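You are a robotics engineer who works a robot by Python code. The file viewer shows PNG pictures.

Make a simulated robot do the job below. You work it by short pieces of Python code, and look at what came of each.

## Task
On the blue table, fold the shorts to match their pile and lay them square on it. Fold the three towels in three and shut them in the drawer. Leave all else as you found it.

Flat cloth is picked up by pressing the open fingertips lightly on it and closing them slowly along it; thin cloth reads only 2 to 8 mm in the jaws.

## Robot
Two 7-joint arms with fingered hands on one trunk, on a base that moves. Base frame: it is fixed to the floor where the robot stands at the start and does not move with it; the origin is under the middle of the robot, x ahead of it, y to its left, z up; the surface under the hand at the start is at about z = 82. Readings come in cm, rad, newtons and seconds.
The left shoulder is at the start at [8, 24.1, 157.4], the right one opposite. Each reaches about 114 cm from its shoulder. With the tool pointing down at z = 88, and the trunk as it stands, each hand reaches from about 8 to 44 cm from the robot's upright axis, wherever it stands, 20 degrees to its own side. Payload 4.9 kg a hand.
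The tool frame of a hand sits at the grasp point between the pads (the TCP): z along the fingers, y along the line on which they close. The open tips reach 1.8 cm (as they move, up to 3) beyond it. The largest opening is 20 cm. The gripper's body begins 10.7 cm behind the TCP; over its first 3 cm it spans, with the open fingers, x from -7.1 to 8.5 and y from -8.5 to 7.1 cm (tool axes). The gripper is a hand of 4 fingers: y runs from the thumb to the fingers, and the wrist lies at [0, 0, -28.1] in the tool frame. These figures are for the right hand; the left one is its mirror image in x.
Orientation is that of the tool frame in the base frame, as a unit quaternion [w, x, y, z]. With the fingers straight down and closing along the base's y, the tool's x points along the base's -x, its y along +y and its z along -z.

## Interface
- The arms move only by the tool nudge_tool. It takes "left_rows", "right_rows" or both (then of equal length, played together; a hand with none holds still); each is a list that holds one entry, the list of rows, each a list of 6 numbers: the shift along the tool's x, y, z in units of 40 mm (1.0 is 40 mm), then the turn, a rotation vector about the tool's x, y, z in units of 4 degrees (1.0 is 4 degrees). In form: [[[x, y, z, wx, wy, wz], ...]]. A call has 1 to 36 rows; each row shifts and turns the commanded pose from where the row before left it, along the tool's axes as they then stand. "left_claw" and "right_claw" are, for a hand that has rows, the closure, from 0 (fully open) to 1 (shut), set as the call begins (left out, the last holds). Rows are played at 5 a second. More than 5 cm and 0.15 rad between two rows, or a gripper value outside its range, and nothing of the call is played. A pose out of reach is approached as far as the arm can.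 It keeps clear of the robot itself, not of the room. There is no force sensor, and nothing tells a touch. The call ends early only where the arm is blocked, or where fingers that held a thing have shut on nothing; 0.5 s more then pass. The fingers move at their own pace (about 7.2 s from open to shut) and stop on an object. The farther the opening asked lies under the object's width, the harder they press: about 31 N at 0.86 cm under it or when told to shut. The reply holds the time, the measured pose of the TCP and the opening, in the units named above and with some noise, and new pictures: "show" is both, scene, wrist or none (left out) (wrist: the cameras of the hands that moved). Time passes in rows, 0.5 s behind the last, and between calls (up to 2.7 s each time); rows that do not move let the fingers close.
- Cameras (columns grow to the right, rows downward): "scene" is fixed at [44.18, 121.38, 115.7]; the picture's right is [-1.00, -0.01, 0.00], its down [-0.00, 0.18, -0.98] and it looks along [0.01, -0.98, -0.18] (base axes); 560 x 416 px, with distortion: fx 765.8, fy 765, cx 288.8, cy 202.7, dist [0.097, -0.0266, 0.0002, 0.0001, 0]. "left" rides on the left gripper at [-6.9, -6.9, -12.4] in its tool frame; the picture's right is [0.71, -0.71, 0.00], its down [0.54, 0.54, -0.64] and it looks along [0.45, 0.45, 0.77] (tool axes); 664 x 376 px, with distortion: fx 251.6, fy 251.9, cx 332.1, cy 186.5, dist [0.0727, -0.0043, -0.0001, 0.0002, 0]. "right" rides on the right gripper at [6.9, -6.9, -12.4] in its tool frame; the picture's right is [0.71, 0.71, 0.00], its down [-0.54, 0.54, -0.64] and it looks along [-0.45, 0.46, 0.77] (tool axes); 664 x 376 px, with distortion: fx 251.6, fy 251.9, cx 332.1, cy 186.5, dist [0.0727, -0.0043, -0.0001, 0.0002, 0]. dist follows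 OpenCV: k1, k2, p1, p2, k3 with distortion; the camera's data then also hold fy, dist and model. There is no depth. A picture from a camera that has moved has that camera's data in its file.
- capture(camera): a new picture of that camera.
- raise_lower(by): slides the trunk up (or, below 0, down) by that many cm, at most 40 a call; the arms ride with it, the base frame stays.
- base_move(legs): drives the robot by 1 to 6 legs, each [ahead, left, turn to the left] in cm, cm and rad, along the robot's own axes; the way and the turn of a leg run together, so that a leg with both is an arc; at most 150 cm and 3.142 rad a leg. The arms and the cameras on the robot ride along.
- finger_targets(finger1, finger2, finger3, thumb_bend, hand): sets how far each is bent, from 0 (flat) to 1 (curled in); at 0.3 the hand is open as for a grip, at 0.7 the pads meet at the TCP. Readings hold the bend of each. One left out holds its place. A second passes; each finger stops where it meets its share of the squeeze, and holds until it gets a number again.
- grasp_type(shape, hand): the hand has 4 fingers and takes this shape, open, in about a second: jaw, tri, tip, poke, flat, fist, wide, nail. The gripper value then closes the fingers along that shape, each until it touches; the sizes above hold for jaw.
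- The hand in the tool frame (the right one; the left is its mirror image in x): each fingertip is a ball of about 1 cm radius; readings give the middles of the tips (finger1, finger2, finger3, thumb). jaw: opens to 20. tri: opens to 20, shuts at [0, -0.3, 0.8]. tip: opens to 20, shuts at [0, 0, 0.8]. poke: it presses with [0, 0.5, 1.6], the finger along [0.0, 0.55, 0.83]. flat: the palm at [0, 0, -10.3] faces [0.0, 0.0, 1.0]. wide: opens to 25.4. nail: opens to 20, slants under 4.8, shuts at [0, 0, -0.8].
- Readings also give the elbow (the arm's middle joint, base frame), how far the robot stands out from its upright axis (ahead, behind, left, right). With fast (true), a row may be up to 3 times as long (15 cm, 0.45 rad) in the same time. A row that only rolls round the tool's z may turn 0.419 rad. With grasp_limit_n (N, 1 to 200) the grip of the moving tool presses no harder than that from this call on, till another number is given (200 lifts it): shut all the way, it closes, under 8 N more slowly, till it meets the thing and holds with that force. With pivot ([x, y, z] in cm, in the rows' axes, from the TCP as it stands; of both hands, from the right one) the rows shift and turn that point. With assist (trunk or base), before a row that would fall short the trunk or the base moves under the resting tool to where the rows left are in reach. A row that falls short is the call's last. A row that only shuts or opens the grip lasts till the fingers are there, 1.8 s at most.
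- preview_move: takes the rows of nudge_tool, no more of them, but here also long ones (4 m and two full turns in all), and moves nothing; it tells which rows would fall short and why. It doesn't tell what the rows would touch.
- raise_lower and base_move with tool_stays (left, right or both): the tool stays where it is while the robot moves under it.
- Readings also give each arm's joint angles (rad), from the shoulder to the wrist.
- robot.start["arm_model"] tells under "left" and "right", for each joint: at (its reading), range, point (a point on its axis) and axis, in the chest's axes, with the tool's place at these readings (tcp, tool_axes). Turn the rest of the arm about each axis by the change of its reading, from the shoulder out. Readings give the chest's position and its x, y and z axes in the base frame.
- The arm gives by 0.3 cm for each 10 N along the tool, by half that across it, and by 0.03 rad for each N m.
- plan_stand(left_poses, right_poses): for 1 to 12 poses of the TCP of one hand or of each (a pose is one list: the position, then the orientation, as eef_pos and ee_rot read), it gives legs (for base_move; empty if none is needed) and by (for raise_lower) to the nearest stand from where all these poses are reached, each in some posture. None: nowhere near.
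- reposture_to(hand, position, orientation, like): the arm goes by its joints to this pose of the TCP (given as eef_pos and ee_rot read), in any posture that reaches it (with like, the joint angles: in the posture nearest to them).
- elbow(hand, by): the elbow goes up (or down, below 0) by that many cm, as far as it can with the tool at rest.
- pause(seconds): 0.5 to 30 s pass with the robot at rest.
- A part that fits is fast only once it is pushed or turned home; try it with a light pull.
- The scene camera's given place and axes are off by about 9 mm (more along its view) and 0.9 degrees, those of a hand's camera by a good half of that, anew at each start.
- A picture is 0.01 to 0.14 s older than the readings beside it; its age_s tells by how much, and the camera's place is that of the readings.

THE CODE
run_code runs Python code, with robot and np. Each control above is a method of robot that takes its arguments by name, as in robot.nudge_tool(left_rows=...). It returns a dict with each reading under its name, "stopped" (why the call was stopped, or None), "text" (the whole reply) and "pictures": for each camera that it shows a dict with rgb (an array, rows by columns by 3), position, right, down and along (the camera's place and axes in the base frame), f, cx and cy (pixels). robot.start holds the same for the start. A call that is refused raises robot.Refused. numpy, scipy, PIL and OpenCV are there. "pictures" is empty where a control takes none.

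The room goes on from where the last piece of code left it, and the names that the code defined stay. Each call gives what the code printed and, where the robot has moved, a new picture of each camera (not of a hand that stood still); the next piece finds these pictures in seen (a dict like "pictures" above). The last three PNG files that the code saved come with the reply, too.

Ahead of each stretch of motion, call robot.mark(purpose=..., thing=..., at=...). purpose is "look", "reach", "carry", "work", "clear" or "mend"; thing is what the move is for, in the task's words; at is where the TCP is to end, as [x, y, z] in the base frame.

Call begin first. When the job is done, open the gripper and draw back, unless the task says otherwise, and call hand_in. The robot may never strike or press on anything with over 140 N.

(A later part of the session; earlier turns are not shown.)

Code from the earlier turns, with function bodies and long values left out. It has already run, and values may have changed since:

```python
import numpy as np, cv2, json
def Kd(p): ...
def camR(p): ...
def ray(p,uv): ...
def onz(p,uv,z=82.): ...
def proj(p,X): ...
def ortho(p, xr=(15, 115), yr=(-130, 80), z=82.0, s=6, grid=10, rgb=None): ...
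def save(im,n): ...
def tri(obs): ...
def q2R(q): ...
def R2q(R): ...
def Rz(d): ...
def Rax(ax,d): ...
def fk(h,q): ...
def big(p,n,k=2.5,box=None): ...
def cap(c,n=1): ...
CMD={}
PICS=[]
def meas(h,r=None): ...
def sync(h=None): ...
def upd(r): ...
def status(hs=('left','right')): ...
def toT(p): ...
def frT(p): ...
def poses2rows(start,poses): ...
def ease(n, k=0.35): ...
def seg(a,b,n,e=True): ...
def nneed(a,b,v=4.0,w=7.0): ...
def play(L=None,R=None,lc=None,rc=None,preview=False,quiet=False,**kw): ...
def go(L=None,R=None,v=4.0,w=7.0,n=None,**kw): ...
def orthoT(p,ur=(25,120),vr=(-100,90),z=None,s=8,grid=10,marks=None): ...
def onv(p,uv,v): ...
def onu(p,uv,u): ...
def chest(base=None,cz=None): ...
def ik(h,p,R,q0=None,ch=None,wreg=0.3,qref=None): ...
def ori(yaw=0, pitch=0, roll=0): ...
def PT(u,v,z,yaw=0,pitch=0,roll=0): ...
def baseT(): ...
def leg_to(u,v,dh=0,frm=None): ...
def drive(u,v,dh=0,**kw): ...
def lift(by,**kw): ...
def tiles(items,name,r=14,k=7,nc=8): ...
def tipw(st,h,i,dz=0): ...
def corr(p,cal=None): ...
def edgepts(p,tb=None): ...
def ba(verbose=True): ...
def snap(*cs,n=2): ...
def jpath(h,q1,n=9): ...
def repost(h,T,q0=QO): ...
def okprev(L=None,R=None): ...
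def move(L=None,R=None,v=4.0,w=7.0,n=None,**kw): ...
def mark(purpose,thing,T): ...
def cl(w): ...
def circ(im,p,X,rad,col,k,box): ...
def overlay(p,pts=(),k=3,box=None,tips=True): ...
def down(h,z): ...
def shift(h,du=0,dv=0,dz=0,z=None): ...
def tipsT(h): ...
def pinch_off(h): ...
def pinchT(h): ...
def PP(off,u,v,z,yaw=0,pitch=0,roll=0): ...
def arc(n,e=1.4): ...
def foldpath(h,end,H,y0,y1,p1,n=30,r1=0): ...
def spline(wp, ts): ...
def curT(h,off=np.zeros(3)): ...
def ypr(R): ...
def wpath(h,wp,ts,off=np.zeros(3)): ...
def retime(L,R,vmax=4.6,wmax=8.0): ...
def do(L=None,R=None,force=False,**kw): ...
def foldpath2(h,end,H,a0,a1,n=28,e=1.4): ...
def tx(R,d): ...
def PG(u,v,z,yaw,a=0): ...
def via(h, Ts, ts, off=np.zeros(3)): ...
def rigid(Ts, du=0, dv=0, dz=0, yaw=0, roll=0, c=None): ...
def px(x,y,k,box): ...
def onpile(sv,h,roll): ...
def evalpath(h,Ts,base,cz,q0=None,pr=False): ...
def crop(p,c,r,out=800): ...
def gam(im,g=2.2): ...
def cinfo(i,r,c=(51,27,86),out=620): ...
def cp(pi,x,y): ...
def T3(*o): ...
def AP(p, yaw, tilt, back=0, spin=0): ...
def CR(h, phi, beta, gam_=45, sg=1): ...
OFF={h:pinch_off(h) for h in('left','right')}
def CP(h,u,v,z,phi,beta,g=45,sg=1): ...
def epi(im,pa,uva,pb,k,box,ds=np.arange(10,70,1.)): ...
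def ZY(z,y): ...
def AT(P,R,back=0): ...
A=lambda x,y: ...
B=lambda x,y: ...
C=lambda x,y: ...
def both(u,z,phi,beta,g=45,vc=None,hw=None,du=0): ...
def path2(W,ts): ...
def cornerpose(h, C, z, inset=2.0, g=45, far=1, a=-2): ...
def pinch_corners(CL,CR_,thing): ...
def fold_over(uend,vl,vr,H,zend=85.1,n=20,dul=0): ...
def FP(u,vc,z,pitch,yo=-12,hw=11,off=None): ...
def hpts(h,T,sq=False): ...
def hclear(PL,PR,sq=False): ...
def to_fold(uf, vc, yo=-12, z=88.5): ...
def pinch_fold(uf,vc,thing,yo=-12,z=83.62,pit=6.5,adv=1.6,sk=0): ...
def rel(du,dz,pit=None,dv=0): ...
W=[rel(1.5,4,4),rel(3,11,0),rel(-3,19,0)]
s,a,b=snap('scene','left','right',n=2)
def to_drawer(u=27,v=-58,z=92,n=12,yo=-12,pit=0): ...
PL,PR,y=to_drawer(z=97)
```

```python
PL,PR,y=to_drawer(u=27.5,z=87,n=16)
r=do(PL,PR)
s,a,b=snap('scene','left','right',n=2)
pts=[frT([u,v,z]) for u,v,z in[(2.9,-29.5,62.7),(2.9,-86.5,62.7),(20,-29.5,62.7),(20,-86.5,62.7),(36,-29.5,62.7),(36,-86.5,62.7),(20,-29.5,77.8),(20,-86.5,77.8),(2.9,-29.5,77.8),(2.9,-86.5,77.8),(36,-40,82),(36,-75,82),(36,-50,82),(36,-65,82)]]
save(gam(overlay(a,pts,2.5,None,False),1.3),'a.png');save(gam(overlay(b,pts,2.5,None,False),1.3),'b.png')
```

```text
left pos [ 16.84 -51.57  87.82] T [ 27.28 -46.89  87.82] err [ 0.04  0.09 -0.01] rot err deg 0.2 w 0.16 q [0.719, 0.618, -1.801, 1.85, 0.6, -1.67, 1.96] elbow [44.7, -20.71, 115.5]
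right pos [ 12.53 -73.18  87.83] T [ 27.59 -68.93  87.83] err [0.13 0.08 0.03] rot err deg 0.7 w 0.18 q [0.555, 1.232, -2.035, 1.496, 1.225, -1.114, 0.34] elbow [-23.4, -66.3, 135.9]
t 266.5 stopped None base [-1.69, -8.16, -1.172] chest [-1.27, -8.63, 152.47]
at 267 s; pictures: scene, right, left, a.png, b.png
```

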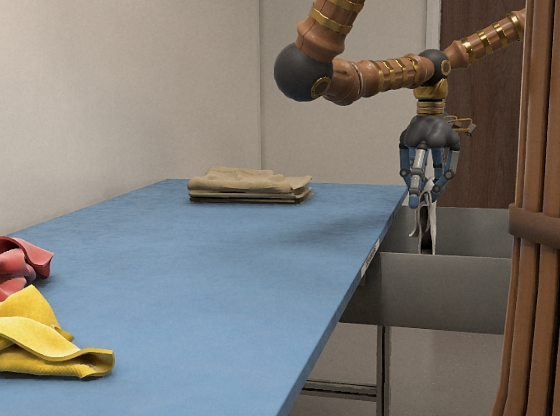

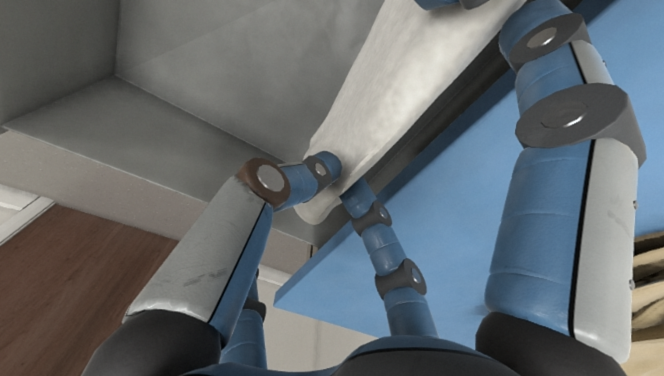

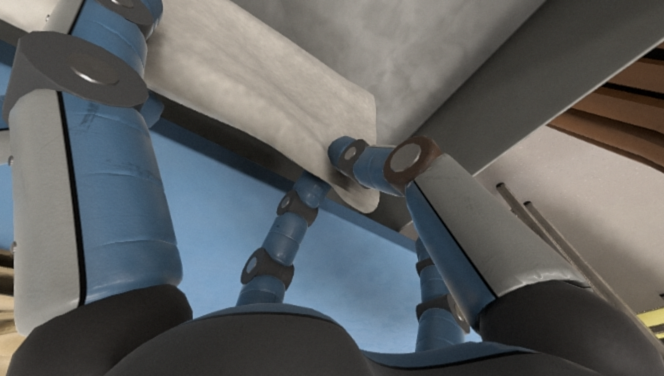

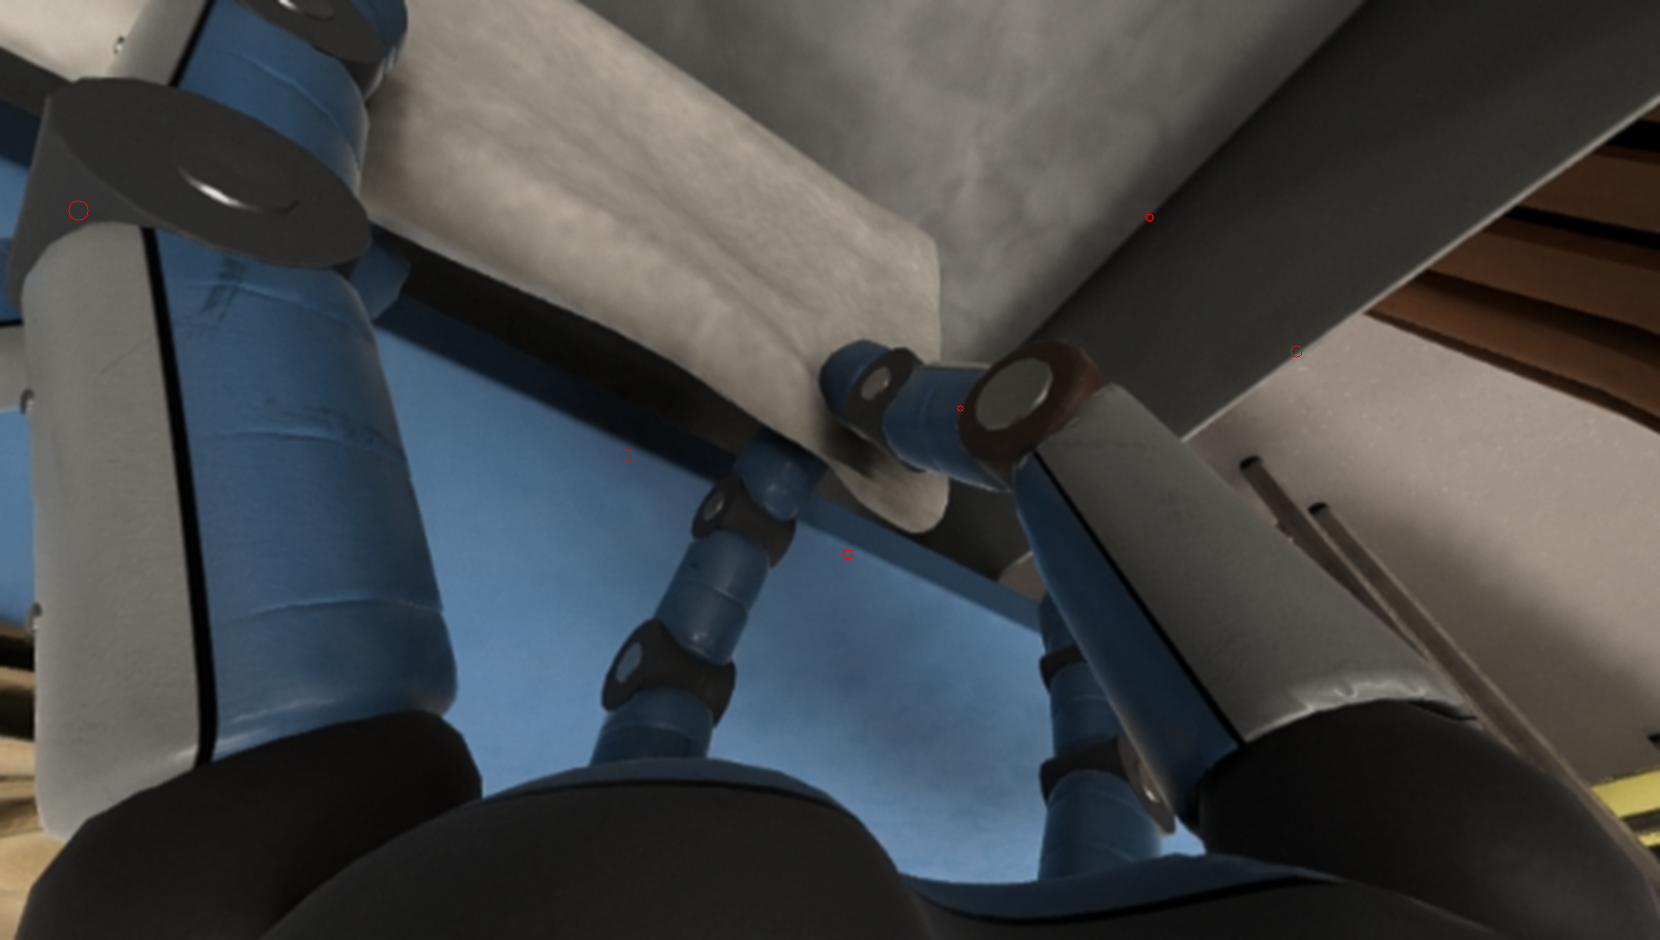

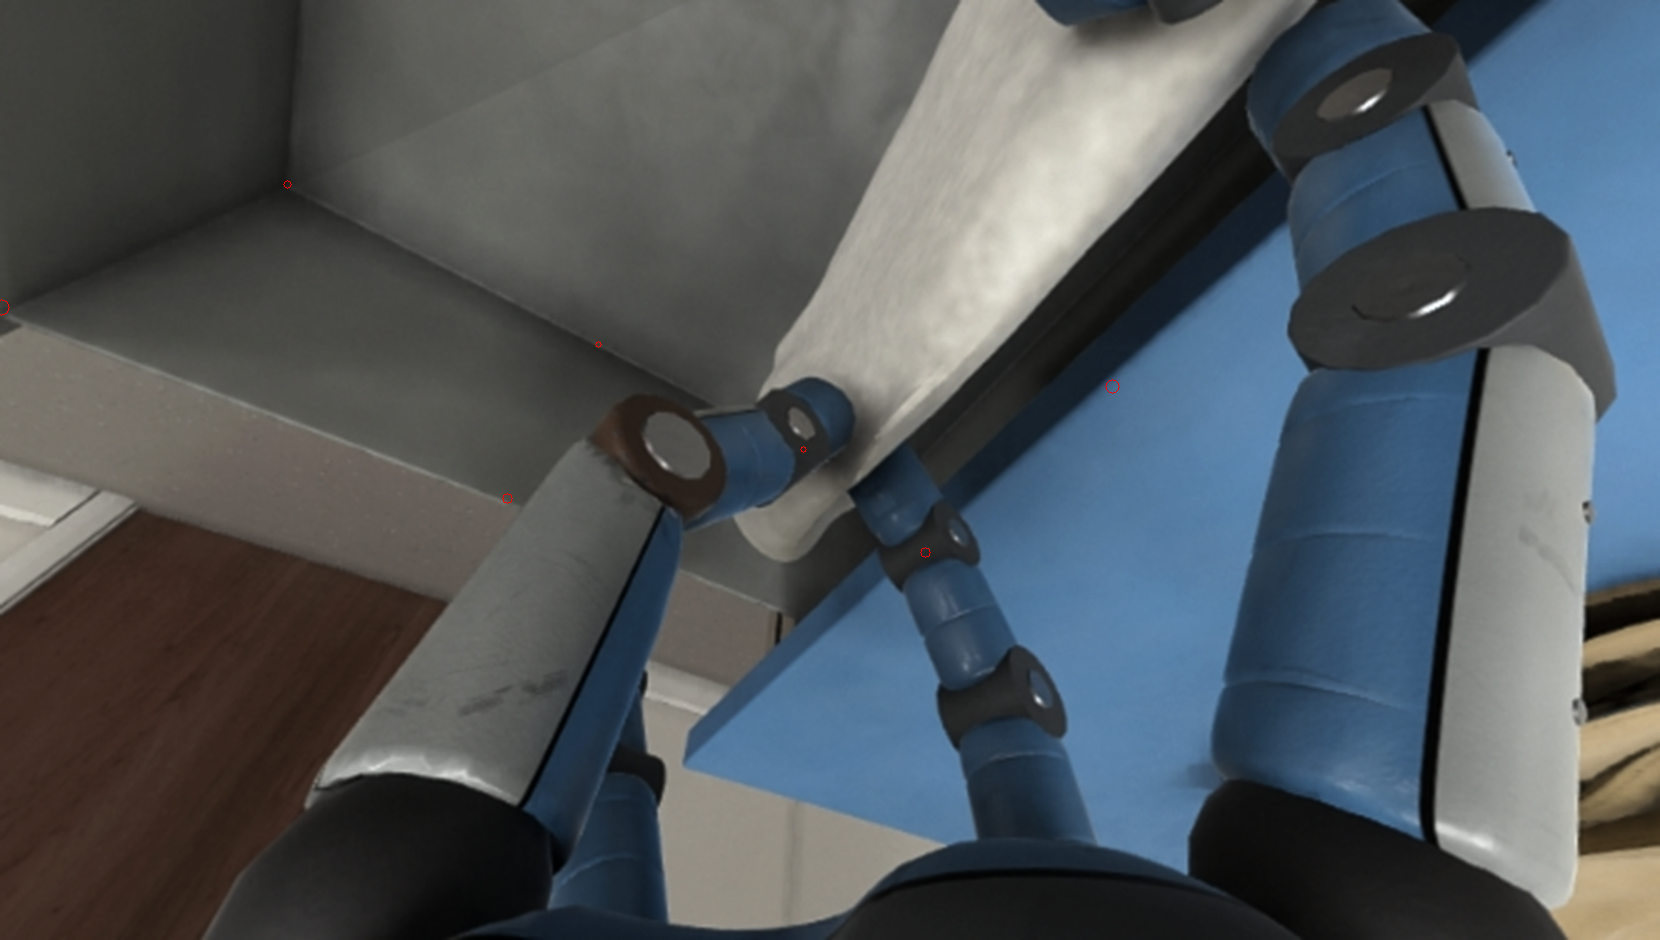

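```python
def DP(u,z,pit,vc=-58,yo=-11.3,hw=11.0): return FP(u,vc,z,pit,yo,hw,OFF)
def lay_in(zf,du=0,ts=[5,8,12,16,21]):
    W=[DP(30+du,max(zf+17.2,80),15),DP(30.5+du,zf+13.2,20),DP(27.5+du,zf+9.5,20),DP(23+du,zf+5.6,20),DP(18.3+du,zf+2.6,20)]
    return path2(W,ts)
PL,PR=lay_in(62.8)
print(hclear(PL,PR,True).min(),evalpath('left',PL[::3],None,None),evalpath('right',PR[::3],None,None))
for h,P in(('left',PL),('right',PR)):
    lo=99;hi=-99
    for T in P:
        X,rr=hpts(h,T); X=np.array([toT(x) for x in X])
        m=X[:,2]-rr<78.5
        if m.any(): lo=min(lo,(X[m,0]-rr[m]).min())
        m=(X[:,2]-rr<82)&(X[:,2]+rr>78)
        if m.any(): hi=max(hi,(X[m,0]+rr[m]).max())
    print(h,lo,hi)
mark('carry','white towel',PR[-1])
r=do(PL,PR)
s,a,b=snap('scene','left','right',n=2)
save(gam(np.hstack([a['rgb'],b['rgb']]),0.9),'b.png')
save(np.hstack([orthoT(a,(5,45),(-80,-35),64,14,5),orthoT(b,(5,45),(-80,-35),64,14,5)]),'a.png')
print(tipsT('left'),tipsT('right'))
```

```text
1.9 (np.float64(0.43), np.float64(0.0)) (np.float64(0.65), np.float64(0.0))
left 3.504240480372273 35.00152615586289
right 6.265779266909521 35.23427756623055
left pos [  7.47 -49.55  66.13] T [ 17.69 -46.88  66.13] err [-0.07  0.09  0.  ] rot err deg 0.2 w 0.16 q [0.002, 0.464, -1.616, 1.131, 0.264, -1.419, 2.234] elbow [27.7, -25.9, 112.4]
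right pos [  3.18 -71.31  66.14] T [ 18.06 -69.06  66.14] err [ 0.04 -0.01  0.01] rot err deg 0.3 w 0.16 q [0.834, 0.904, -2.251, 1.197, 1.082, -0.475, 0.007] elbow [-31.8, -56.5, 122.8]
t 271.7 stopped None base [-1.69, -8.16, -1.172] chest [-1.57, -8.6, 152.48]
[[19.32, -47.13, 65.74], [17.16, -46.7, 65.08]] [[19.48, -69.13, 65.69], [17.35, -68.86, 65.05]]
at 272 s; pictures: scene, right, left, b.png, a.png
```

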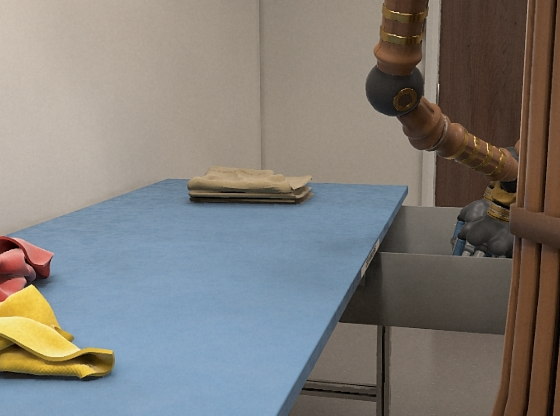

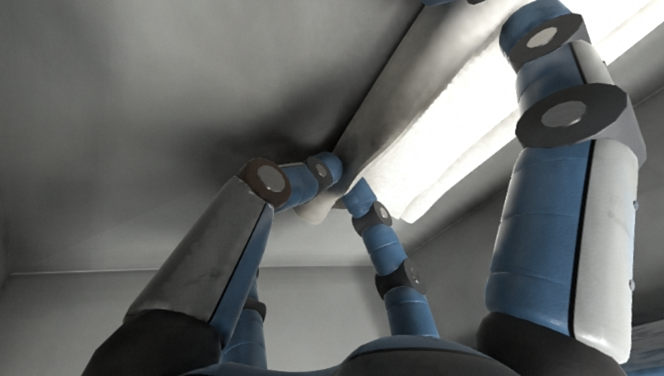

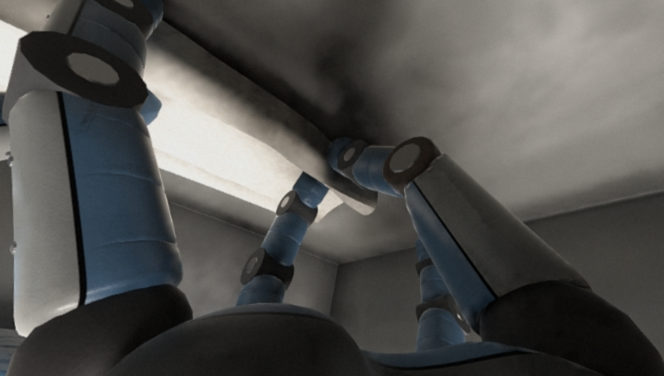

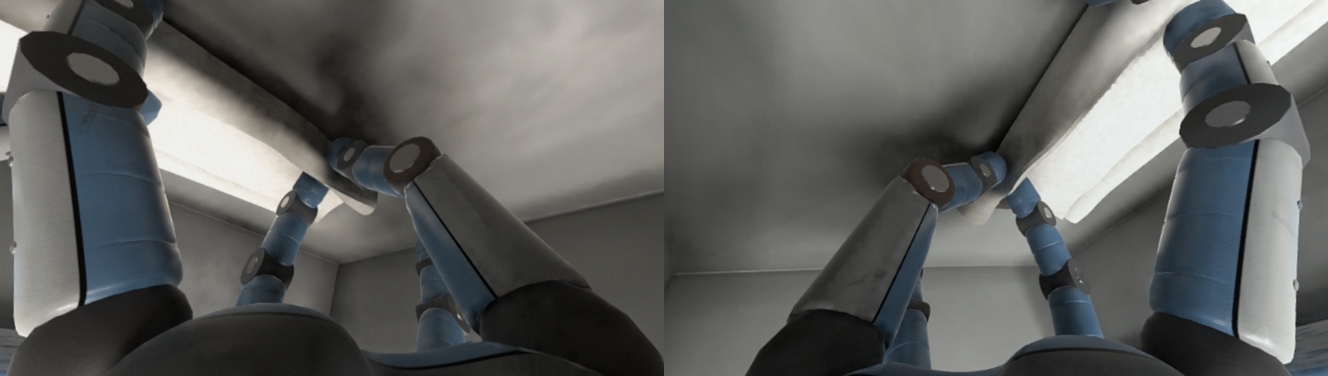

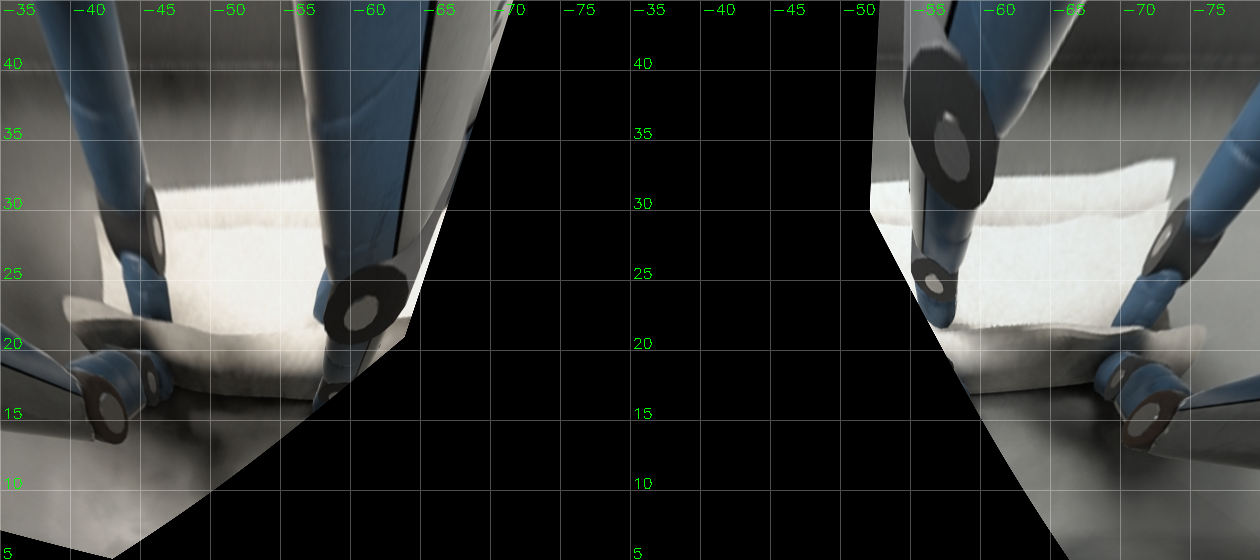

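```python
W=[rel(-.7,1.0),rel(-.7,3.5),rel(1,13,10),rel(3,22,0)]
PL,PR=path2(W,[6,9,13,17])
mark('clear','white towel',PR[-1])
r=do(PL,PR,lc=cl(5),rc=cl(5))
s,a,b=snap('scene','left','right',n=2)
save(np.hstack([orthoT(a,(5,45),(-80,-35),64,14,5),orthoT(b,(5,45),(-80,-35),64,14,5)]),'a.png')
save(np.hstack([overlay(a,[],2.5,(150,0,500,260),False),overlay(b,[],2.5,(164,0,514,260),False)]),'b.png')
```

```text
left pos [ 10.85 -50.24  88.28] T [ 21.14 -46.85  88.28] err [0.1  0.09 0.02] rot err deg 0.3 w 5.06 q [0.616, 0.553, -1.765, 1.861, 0.548, -1.714, 2.028] elbow [41.1, -21.5, 114.0]
right pos [  6.5  -71.98  88.25] T [ 21.44 -69.02  88.25] err [0.17 0.01 0.07] rot err deg 0.2 w 5.11 q [0.703, 1.248, -2.084, 1.639, 1.168, -1.108, 0.354] elbow [-29.7, -65.6, 136.3]
t 275.6 stopped None base [-1.69, -8.16, -1.172] chest [-1.31, -8.6, 152.46]
at 276 s; pictures: scene, right, left, a.png, b.png
```

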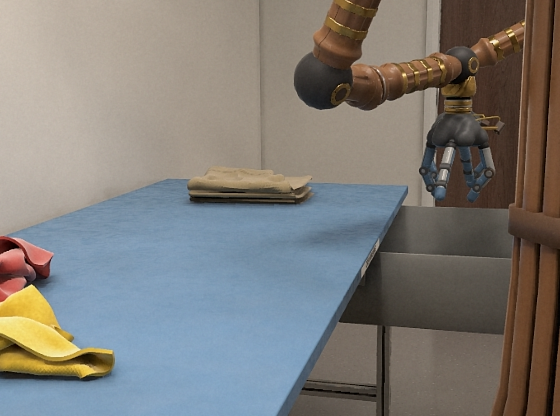

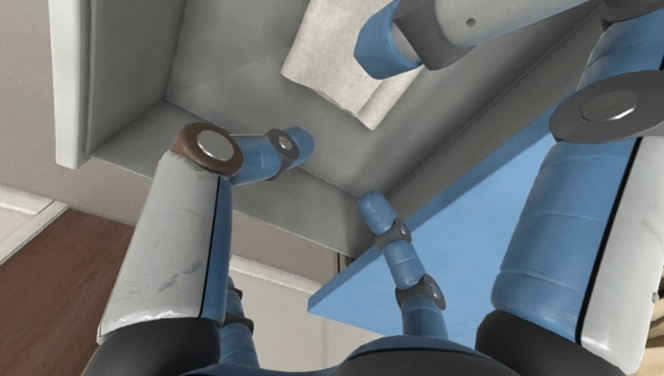

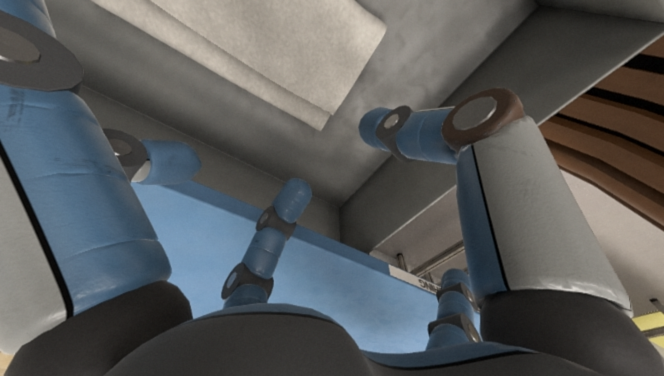

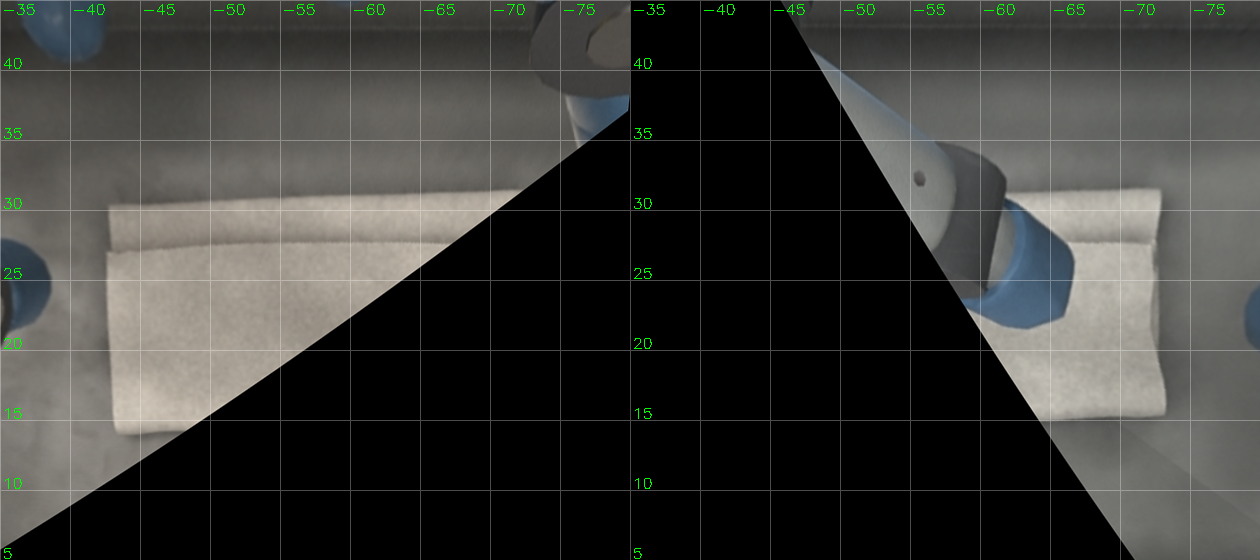

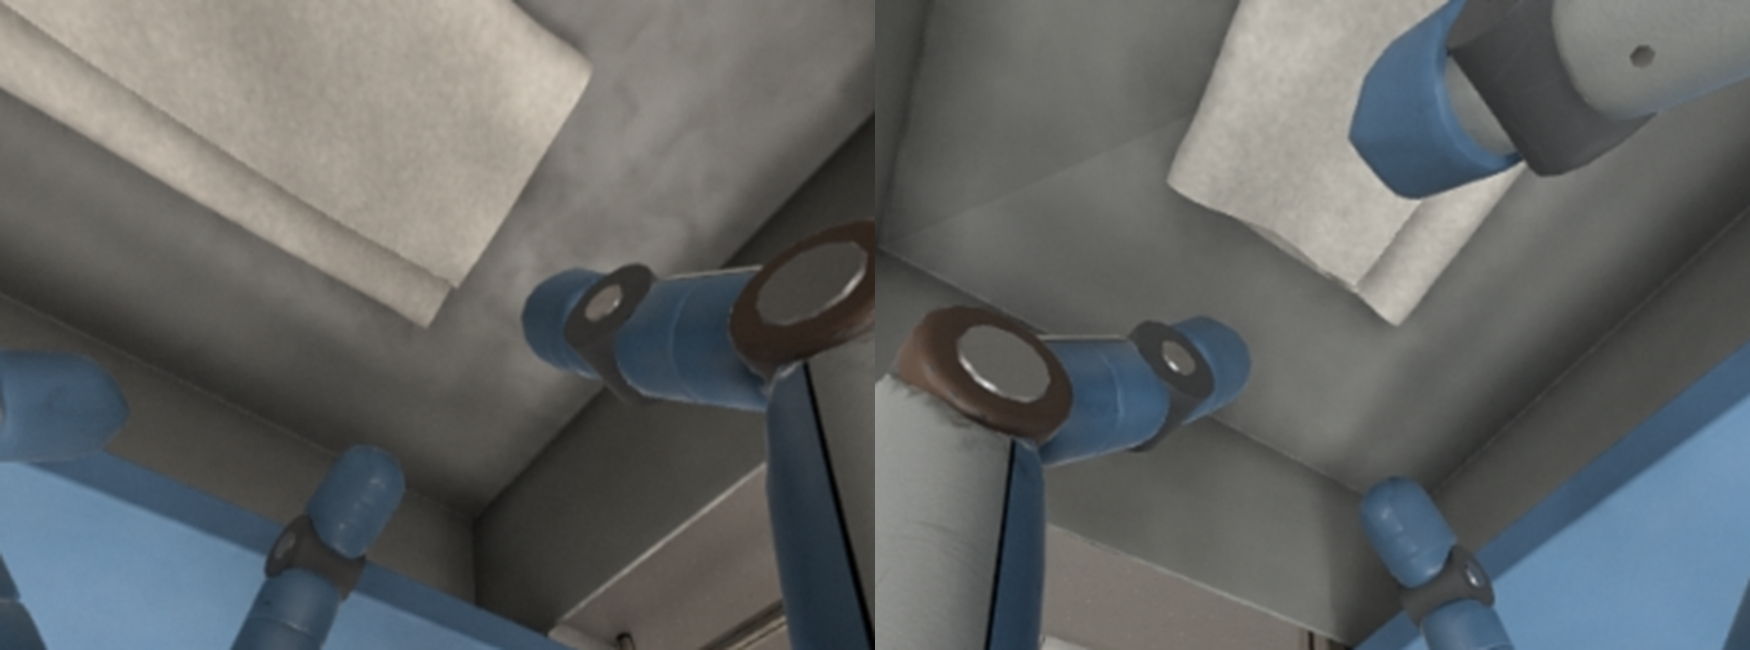

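```python
big(a,'c.png',6,(370,230,470,320))
s=snap('scene',n=6)
big(s,'a.png',7,(0,215,130,390))
tg={'y':frT([72,50,84]),'r':frT([92,28,85])}
for k,X in tg.items():
    L=[]
    for i,p in enumerate(PICS):
        d=X-np.array(p['position']); 
        if p['rgb'].shape[1]==560 or d@np.array(p['along'])<=0: continue
        uv=proj(p,X[None])[0]
        if 20<uv[0]<644 and 10<uv[1]<330: L.append((i,uv.round().tolist(),toT(p['position']).round().tolist(),round(float(np.linalg.norm(d)))))
    print(k,len(PICS)); 
    last=None
    for l in L:
        if l[2]!=last: print('  ',l)
        last=l[2]
```

```text
y 163
   (3, [282.0, 238.0], [31.0, 7.0, 130.0], 75)
   (6, [415.0, 252.0], [48.0, -14.0, 130.0], 82)
   (8, [525.0, 250.0], [69.0, -3.0, 113.0], 61)
   (10, [524.0, 250.0], [69.0, -3.0, 114.0], 61)
   (12, [524.0, 250.0], [69.0, -3.0, 113.0], 61)
   (21, [547.0, 289.0], [62.0, -8.0, 109.0], 64)
   (62, [501.0, 295.0], [49.0, -42.0, 126.0], 103)
   (92, [476.0, 239.0], [34.0, 52.0, 95.0], 40)
   (93, [484.0, 306.0], [44.0, 11.0, 103.0], 51)
   (94, [504.0, 293.0], [36.0, 48.0, 90.0], 36)
   (100, [378.0, 299.0], [46.0, 39.0, 120.0], 46)
   (101, [460.0, 72.0], [46.0, 7.0, 120.0], 62)
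   (123, [421.0, 50.0], [37.0, -21.0, 145.0], 100)
   (134, [631.0, 308.0], [37.0, 12.0, 101.0], 55)
   (145, [518.0, 313.0], [52.0, 4.0, 101.0], 53)
   (151, [470.0, 244.0], [52.0, 4.0, 116.0], 60)
r 163
   (3, [163.0, 220.0], [31.0, 7.0, 130.0], 79)
   (6, [316.0, 248.0], [48.0, -14.0, 130.0], 76)
   (8, [362.0, 247.0], [69.0, -3.0, 113.0], 48)
   (10, [362.0, 247.0], [69.0, -3.0, 114.0], 48)
   (12, [362.0, 247.0], [69.0, -3.0, 113.0], 48)
   (15, [437.0, 316.0], [88.0, -10.0, 100.0], 41)
   (21, [380.0, 295.0], [62.0, -8.0, 109.0], 53)
   (62, [405.0, 298.0], [49.0, -42.0, 126.0], 91)
   (92, [370.0, 226.0], [34.0, 52.0, 95.0], 64)
   (94, [373.0, 252.0], [36.0, 48.0, 90.0], 59)
   (100, [242.0, 254.0], [46.0, 39.0, 120.0], 59)
   (101, [444.0, 217.0], [46.0, 7.0, 120.0], 62)
   (104, [458.0, 101.0], [48.0, 5.0, 151.0], 82)
   (109, [287.0, 271.0], [33.0, 13.0, 118.0], 69)
   (110, [458.0, 101.0], [48.0, 5.0, 151.0], 82)
   (112, [287.0, 271.0], [33.0, 13.0, 118.0], 69)
   (113, [458.0, 101.0], [48.0, 5.0, 151.0], 82)
   (114, [278.0, 296.0], [37.0, 8.0, 117.0], 67)
   (115, [458.0, 101.0], [48.0, 5.0, 151.0], 82)
   (116, [278.0, 296.0], [37.0, 8.0, 117.0], 67)
   (117, [458.0, 101.0], [48.0, 5.0, 151.0], 82)
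   (120, [441.0, 114.0], [46.0, -5.0, 150.0], 86)
   (122, [324.0, 312.0], [36.0, 15.0, 145.0], 83)
   (123, [427.0, 142.0], [37.0, -21.0, 145.0], 95)
   (125, [324.0, 312.0], [36.0, 15.0, 145.0], 83)
   (126, [427.0, 142.0], [37.0, -21.0, 145.0], 95)
   (131, [453.0, 313.0], [52.0, 15.0, 94.0], 43)
   (132, [556.0, 203.0], [53.0, -19.0, 94.0], 62)
   (145, [326.0, 317.0], [52.0, 4.0, 101.0], 49)
   (151, [324.0, 261.0], [52.0, 4.0, 116.0], 56)
at 276 s; pictures: c.png, a.png
```

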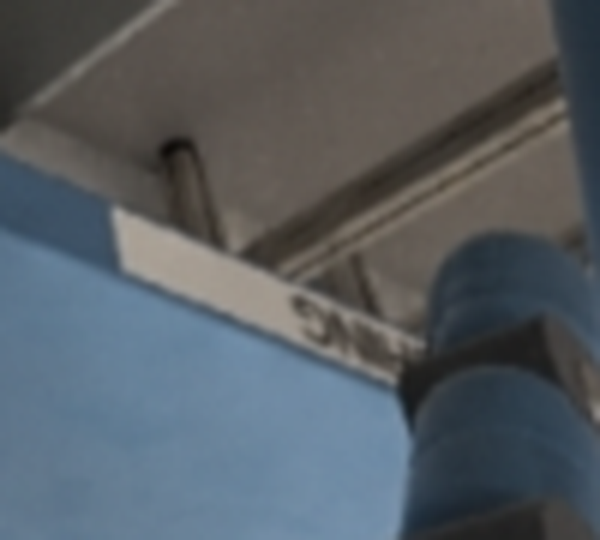

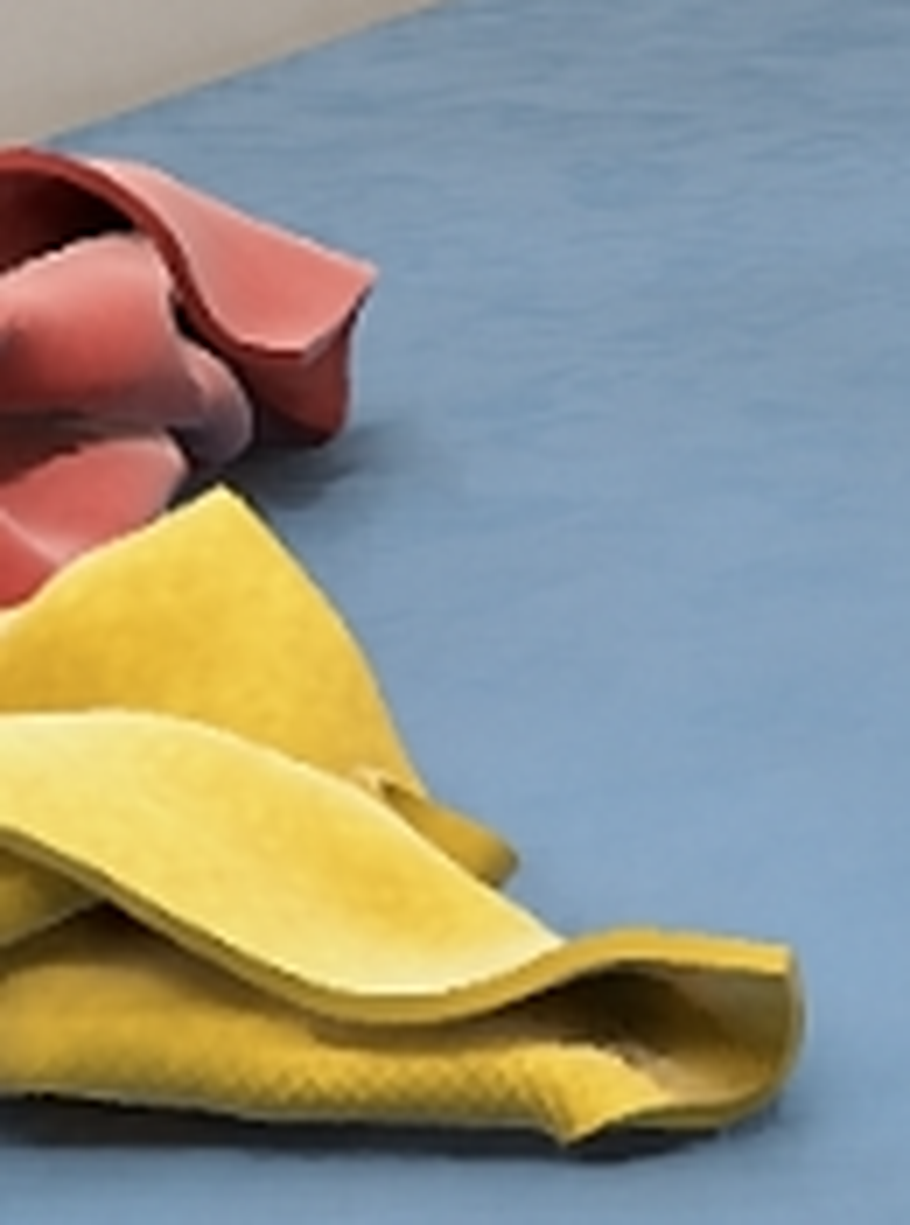

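```python
S0=s
def view(i,X,half=18,out=480,up=None):
    # virtual upright pinhole view of picture i toward X
    p=corr(PICS[i]) if isinstance(i,int) else i; c=np.array(p['position']); z=X-c; D=np.linalg.norm(z); z/=D
    x=np.cross(z,[0,0,1.]); x/=np.linalg.norm(x); y=np.cross(z,x)
    g=(np.arange(out)+.5-out/2)/out*2*half; GX,GY=np.meshgrid(g,g)
    P=X+GX.reshape(-1,1)*x+GY.reshape(-1,1)*y; uv=proj(p,P).astype(np.float32)
    im=cv2.remap(p['rgb'],uv[:,0].reshape(out,out),uv[:,1].reshape(out,out),cv2.INTER_CUBIC)
    f=lambda a,b:(p,proj(p,(X+x*(a-out/2)/out*2*half+y*(b-out/2)/out*2*half)[None])[0])
    im=np.ascontiguousarray(im); cv2.putText(im,str(i if isinstance(i,int) else '')+' '+str(toT(c).round().astype(int).tolist()),(4,16),0,.5,(255,255,255),1)
    return im,f
def grid(ims,nc):
    ims=list(ims)+[np.zeros_like(ims[0])]*(-len(ims)%nc)
    return np.vstack([np.hstack(ims[i:i+nc]) for i in range(0,len(ims),nc)])
VY={i:view(i,tg['y'],20) for i in(3,6,8,92,93,94,100,101,151,145,123,21)}
VR={i:view(i,tg['r'],18) for i in(3,6,8,15,21,92,94,100,101,104,151,145)}
save(grid([v[0] for v in VY.values()],4),'a.png');save(grid([v[0] for v in VR.values()],4),'b.png')
```

```text
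at 276 s; pictures: a.png, b.png
```

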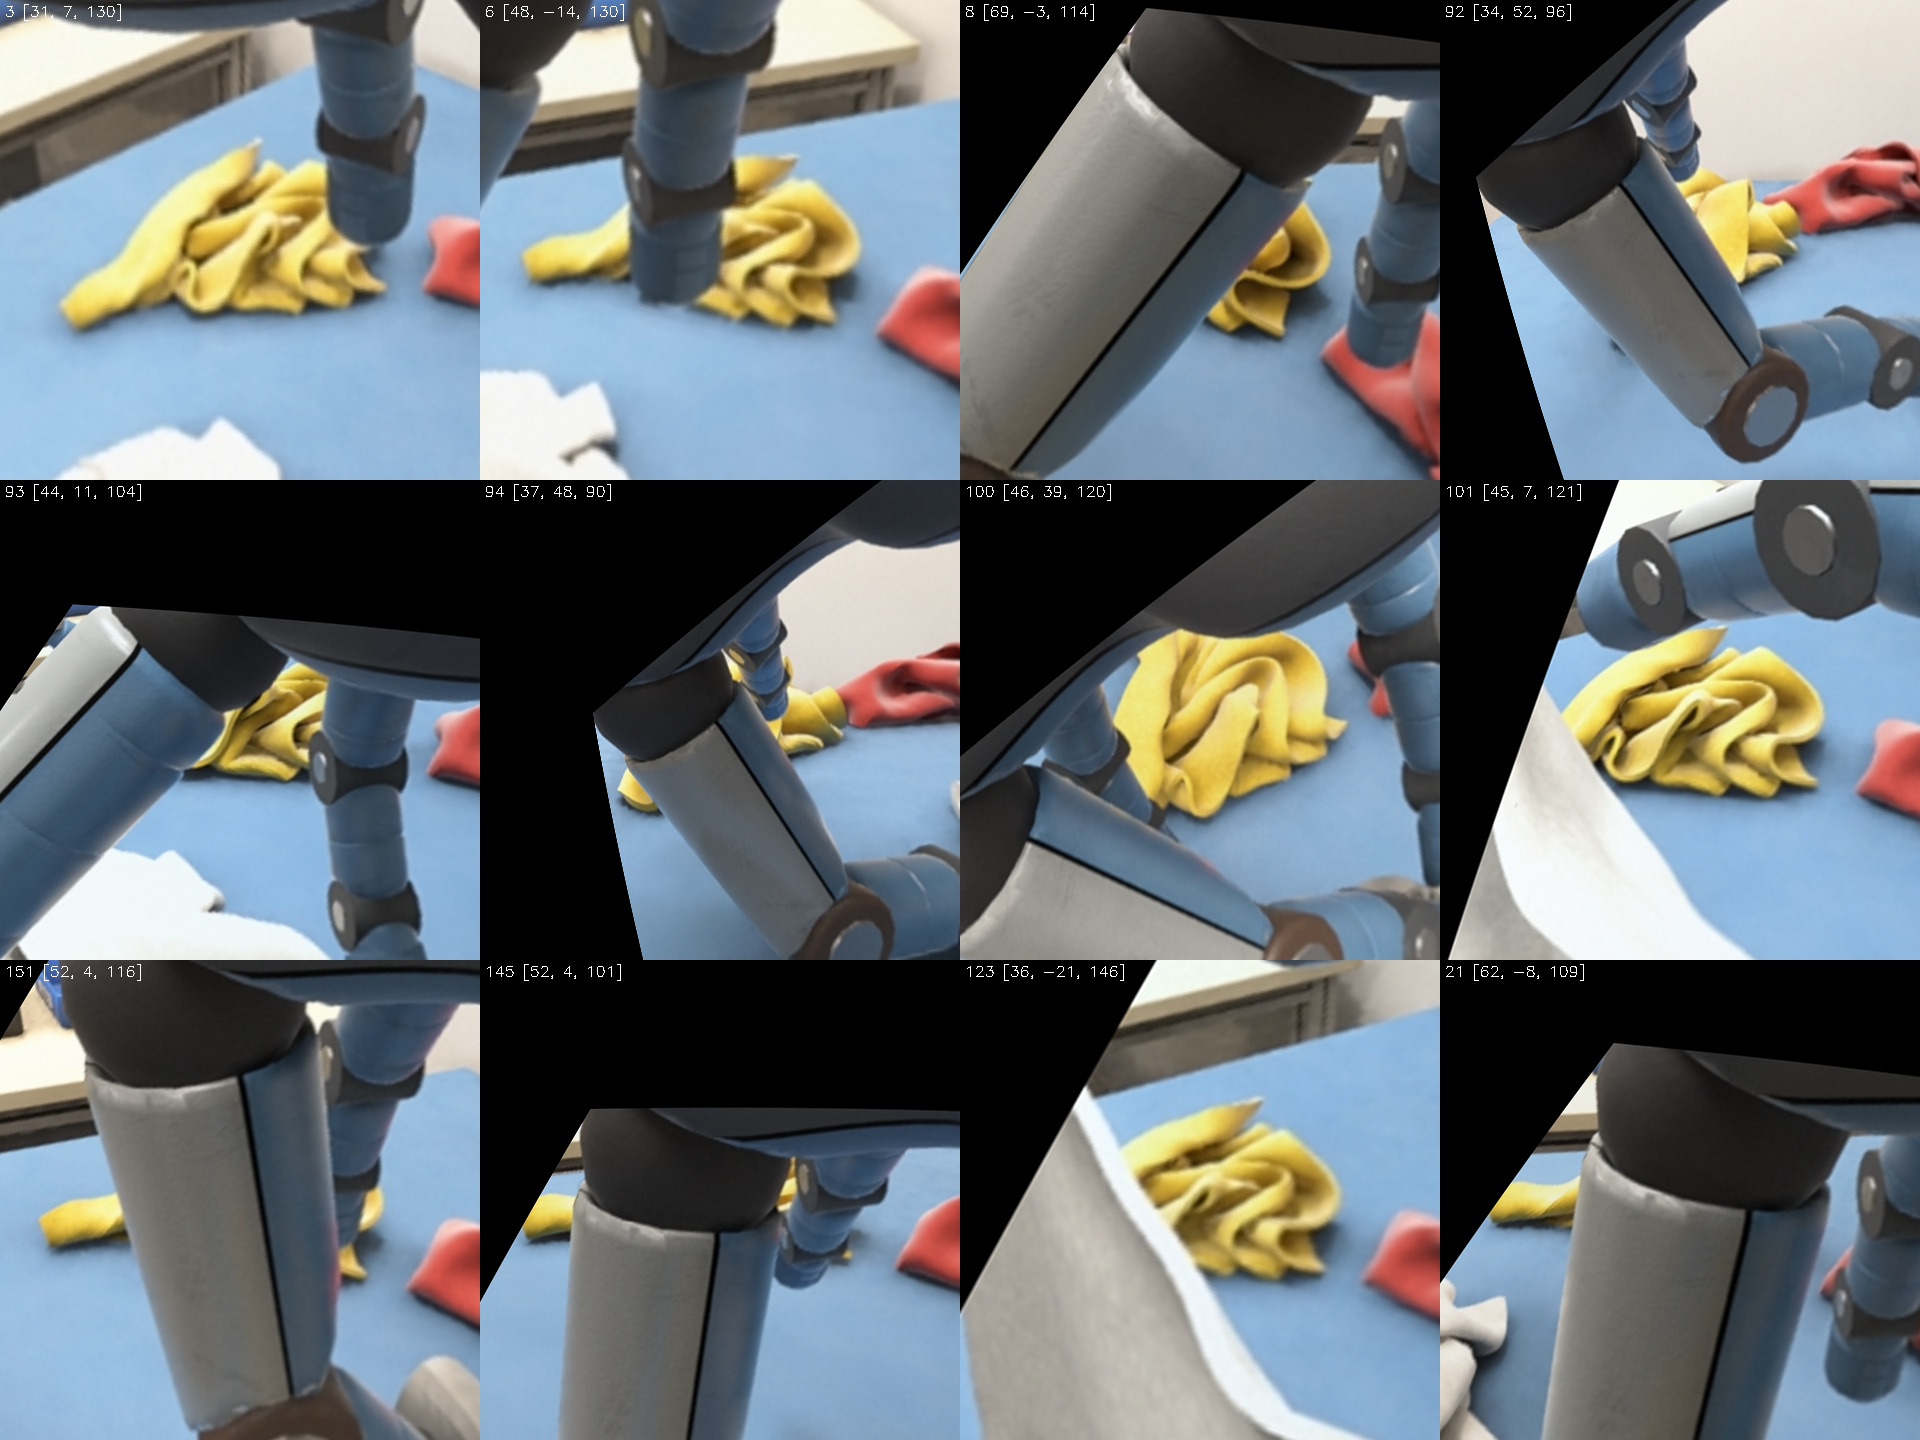

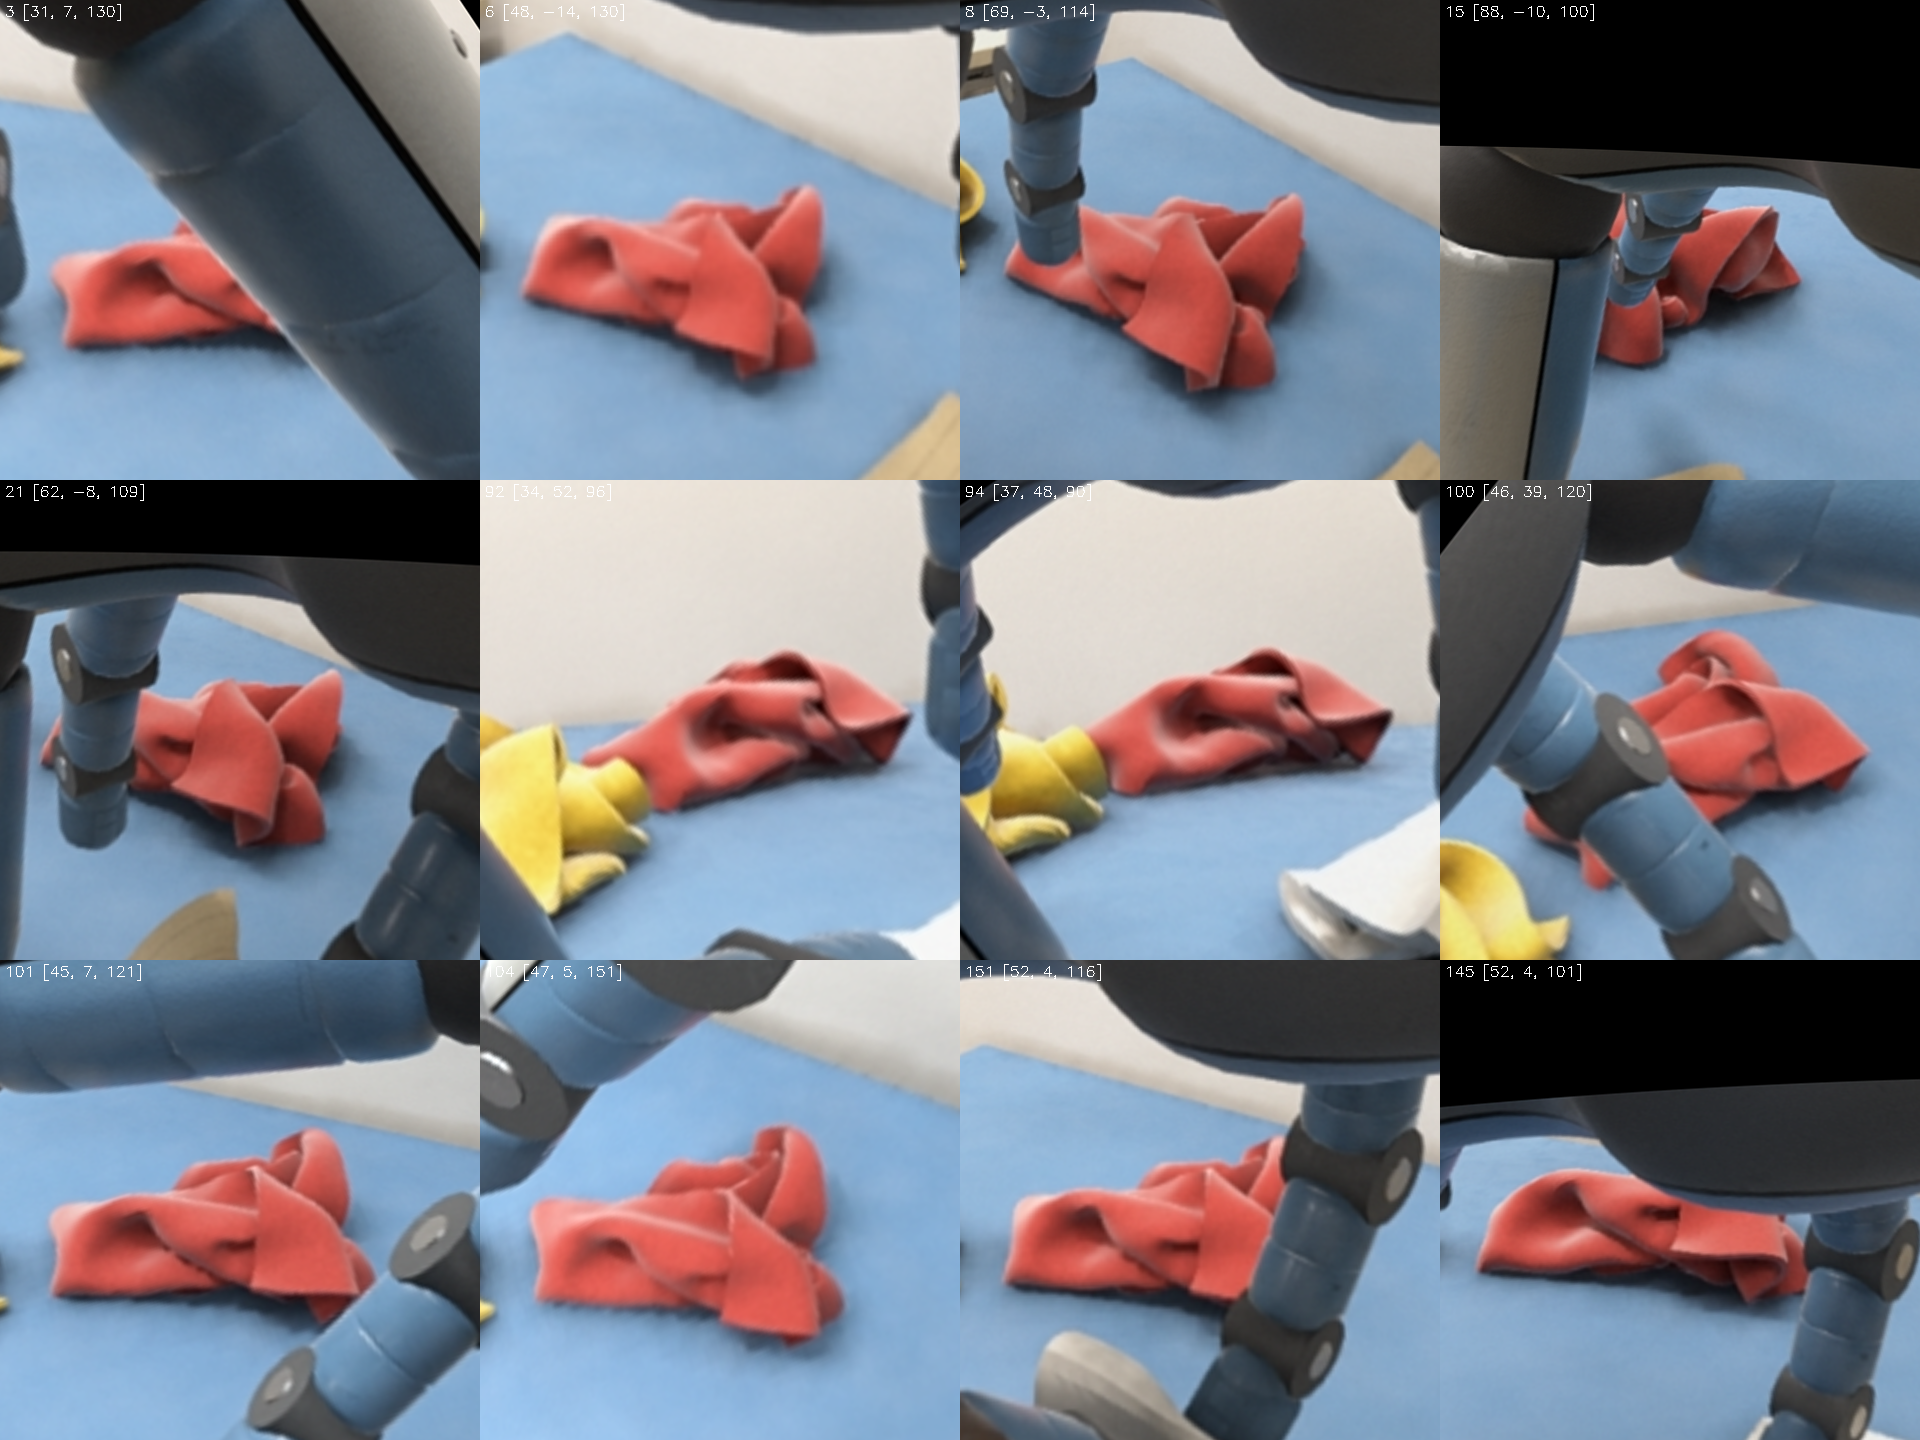

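```python
f=lambda i,x,y:VY[i][1](x,y)
print('Y2',T3(f(3,257,140),f(6,316,157),f(101,287,148),f(123,302,138)))
print('Y1',T3((S0,px(790,947,7,(0,215))),f(3,62,303),f(6,45,250),f(151,40,260)))
print('Y1b',T3((S0,px(568,1140,7,(0,215))),f(3,72,328),f(6,50,280)))
print('Y3',T3(f(3,385,290),f(6,355,320),f(8,325,335),f(100,385,243),f(101,377,303)))
print('peak',T3((S0,px(220,487,7,(0,215))),f(92,312,180),f(100,295,205),f(101,260,215)))
g=lambda i,x,y:VR[i][1](x,y)
print('R1',T3((S0,px(303,352,7,(0,215))),g(6,196,330),g(8,165,325),g(21,192,305),g(100,345,308),g(101,252,327),g(104,240,362)))
print('R2',T3((S0,px(325,442,7,(0,215))),g(6,262,377),g(8,228,388),g(21,238,365),g(100,397,310),g(92,397,290),g(145,305,342)))
print('R3',T3((S0,px(378,268,7,(0,215))),g(6,288,360),g(8,258,372),g(100,428,272),g(92,430,232)))
print('R4',T3(g(6,45,293),g(8,46,272),g(100,160,405),g(101,56,333),g(104,58,338),g(92,180,332)))
VS={i:view(i,frT([68,58,85]),16,640) for i in(3,6,101,123,100)}
save(grid([v[0] for v in VS.values()]+[view(S0,frT([68,58,85]),16,640)[0]],3),'a.png')
```

```text
Y2 (array([83.1, 59.3, 85.1]), np.float64(1.0))
Y1 (array([56.1, 52.5, 85. ]), np.float64(1.4))
Y1b (array([57.6, 54. , 81.5]), np.float64(13.8))
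Y3 (array([77.4, 38.7, 82.5]), np.float64(1.4))
peak (array([70.8, 45. , 89.8]), np.float64(9.3))
R1 (array([82.5, 22.8, 85.5]), np.float64(6.4))
R2 (array([84.3, 18.8, 82.4]), np.float64(1.9))
R3 (array([84.3, 16.3, 85.9]), np.float64(1.8))
R4 (array([79.9, 36.6, 82.2]), np.float64(1.5))
at 276 s; pictures: a.png
```

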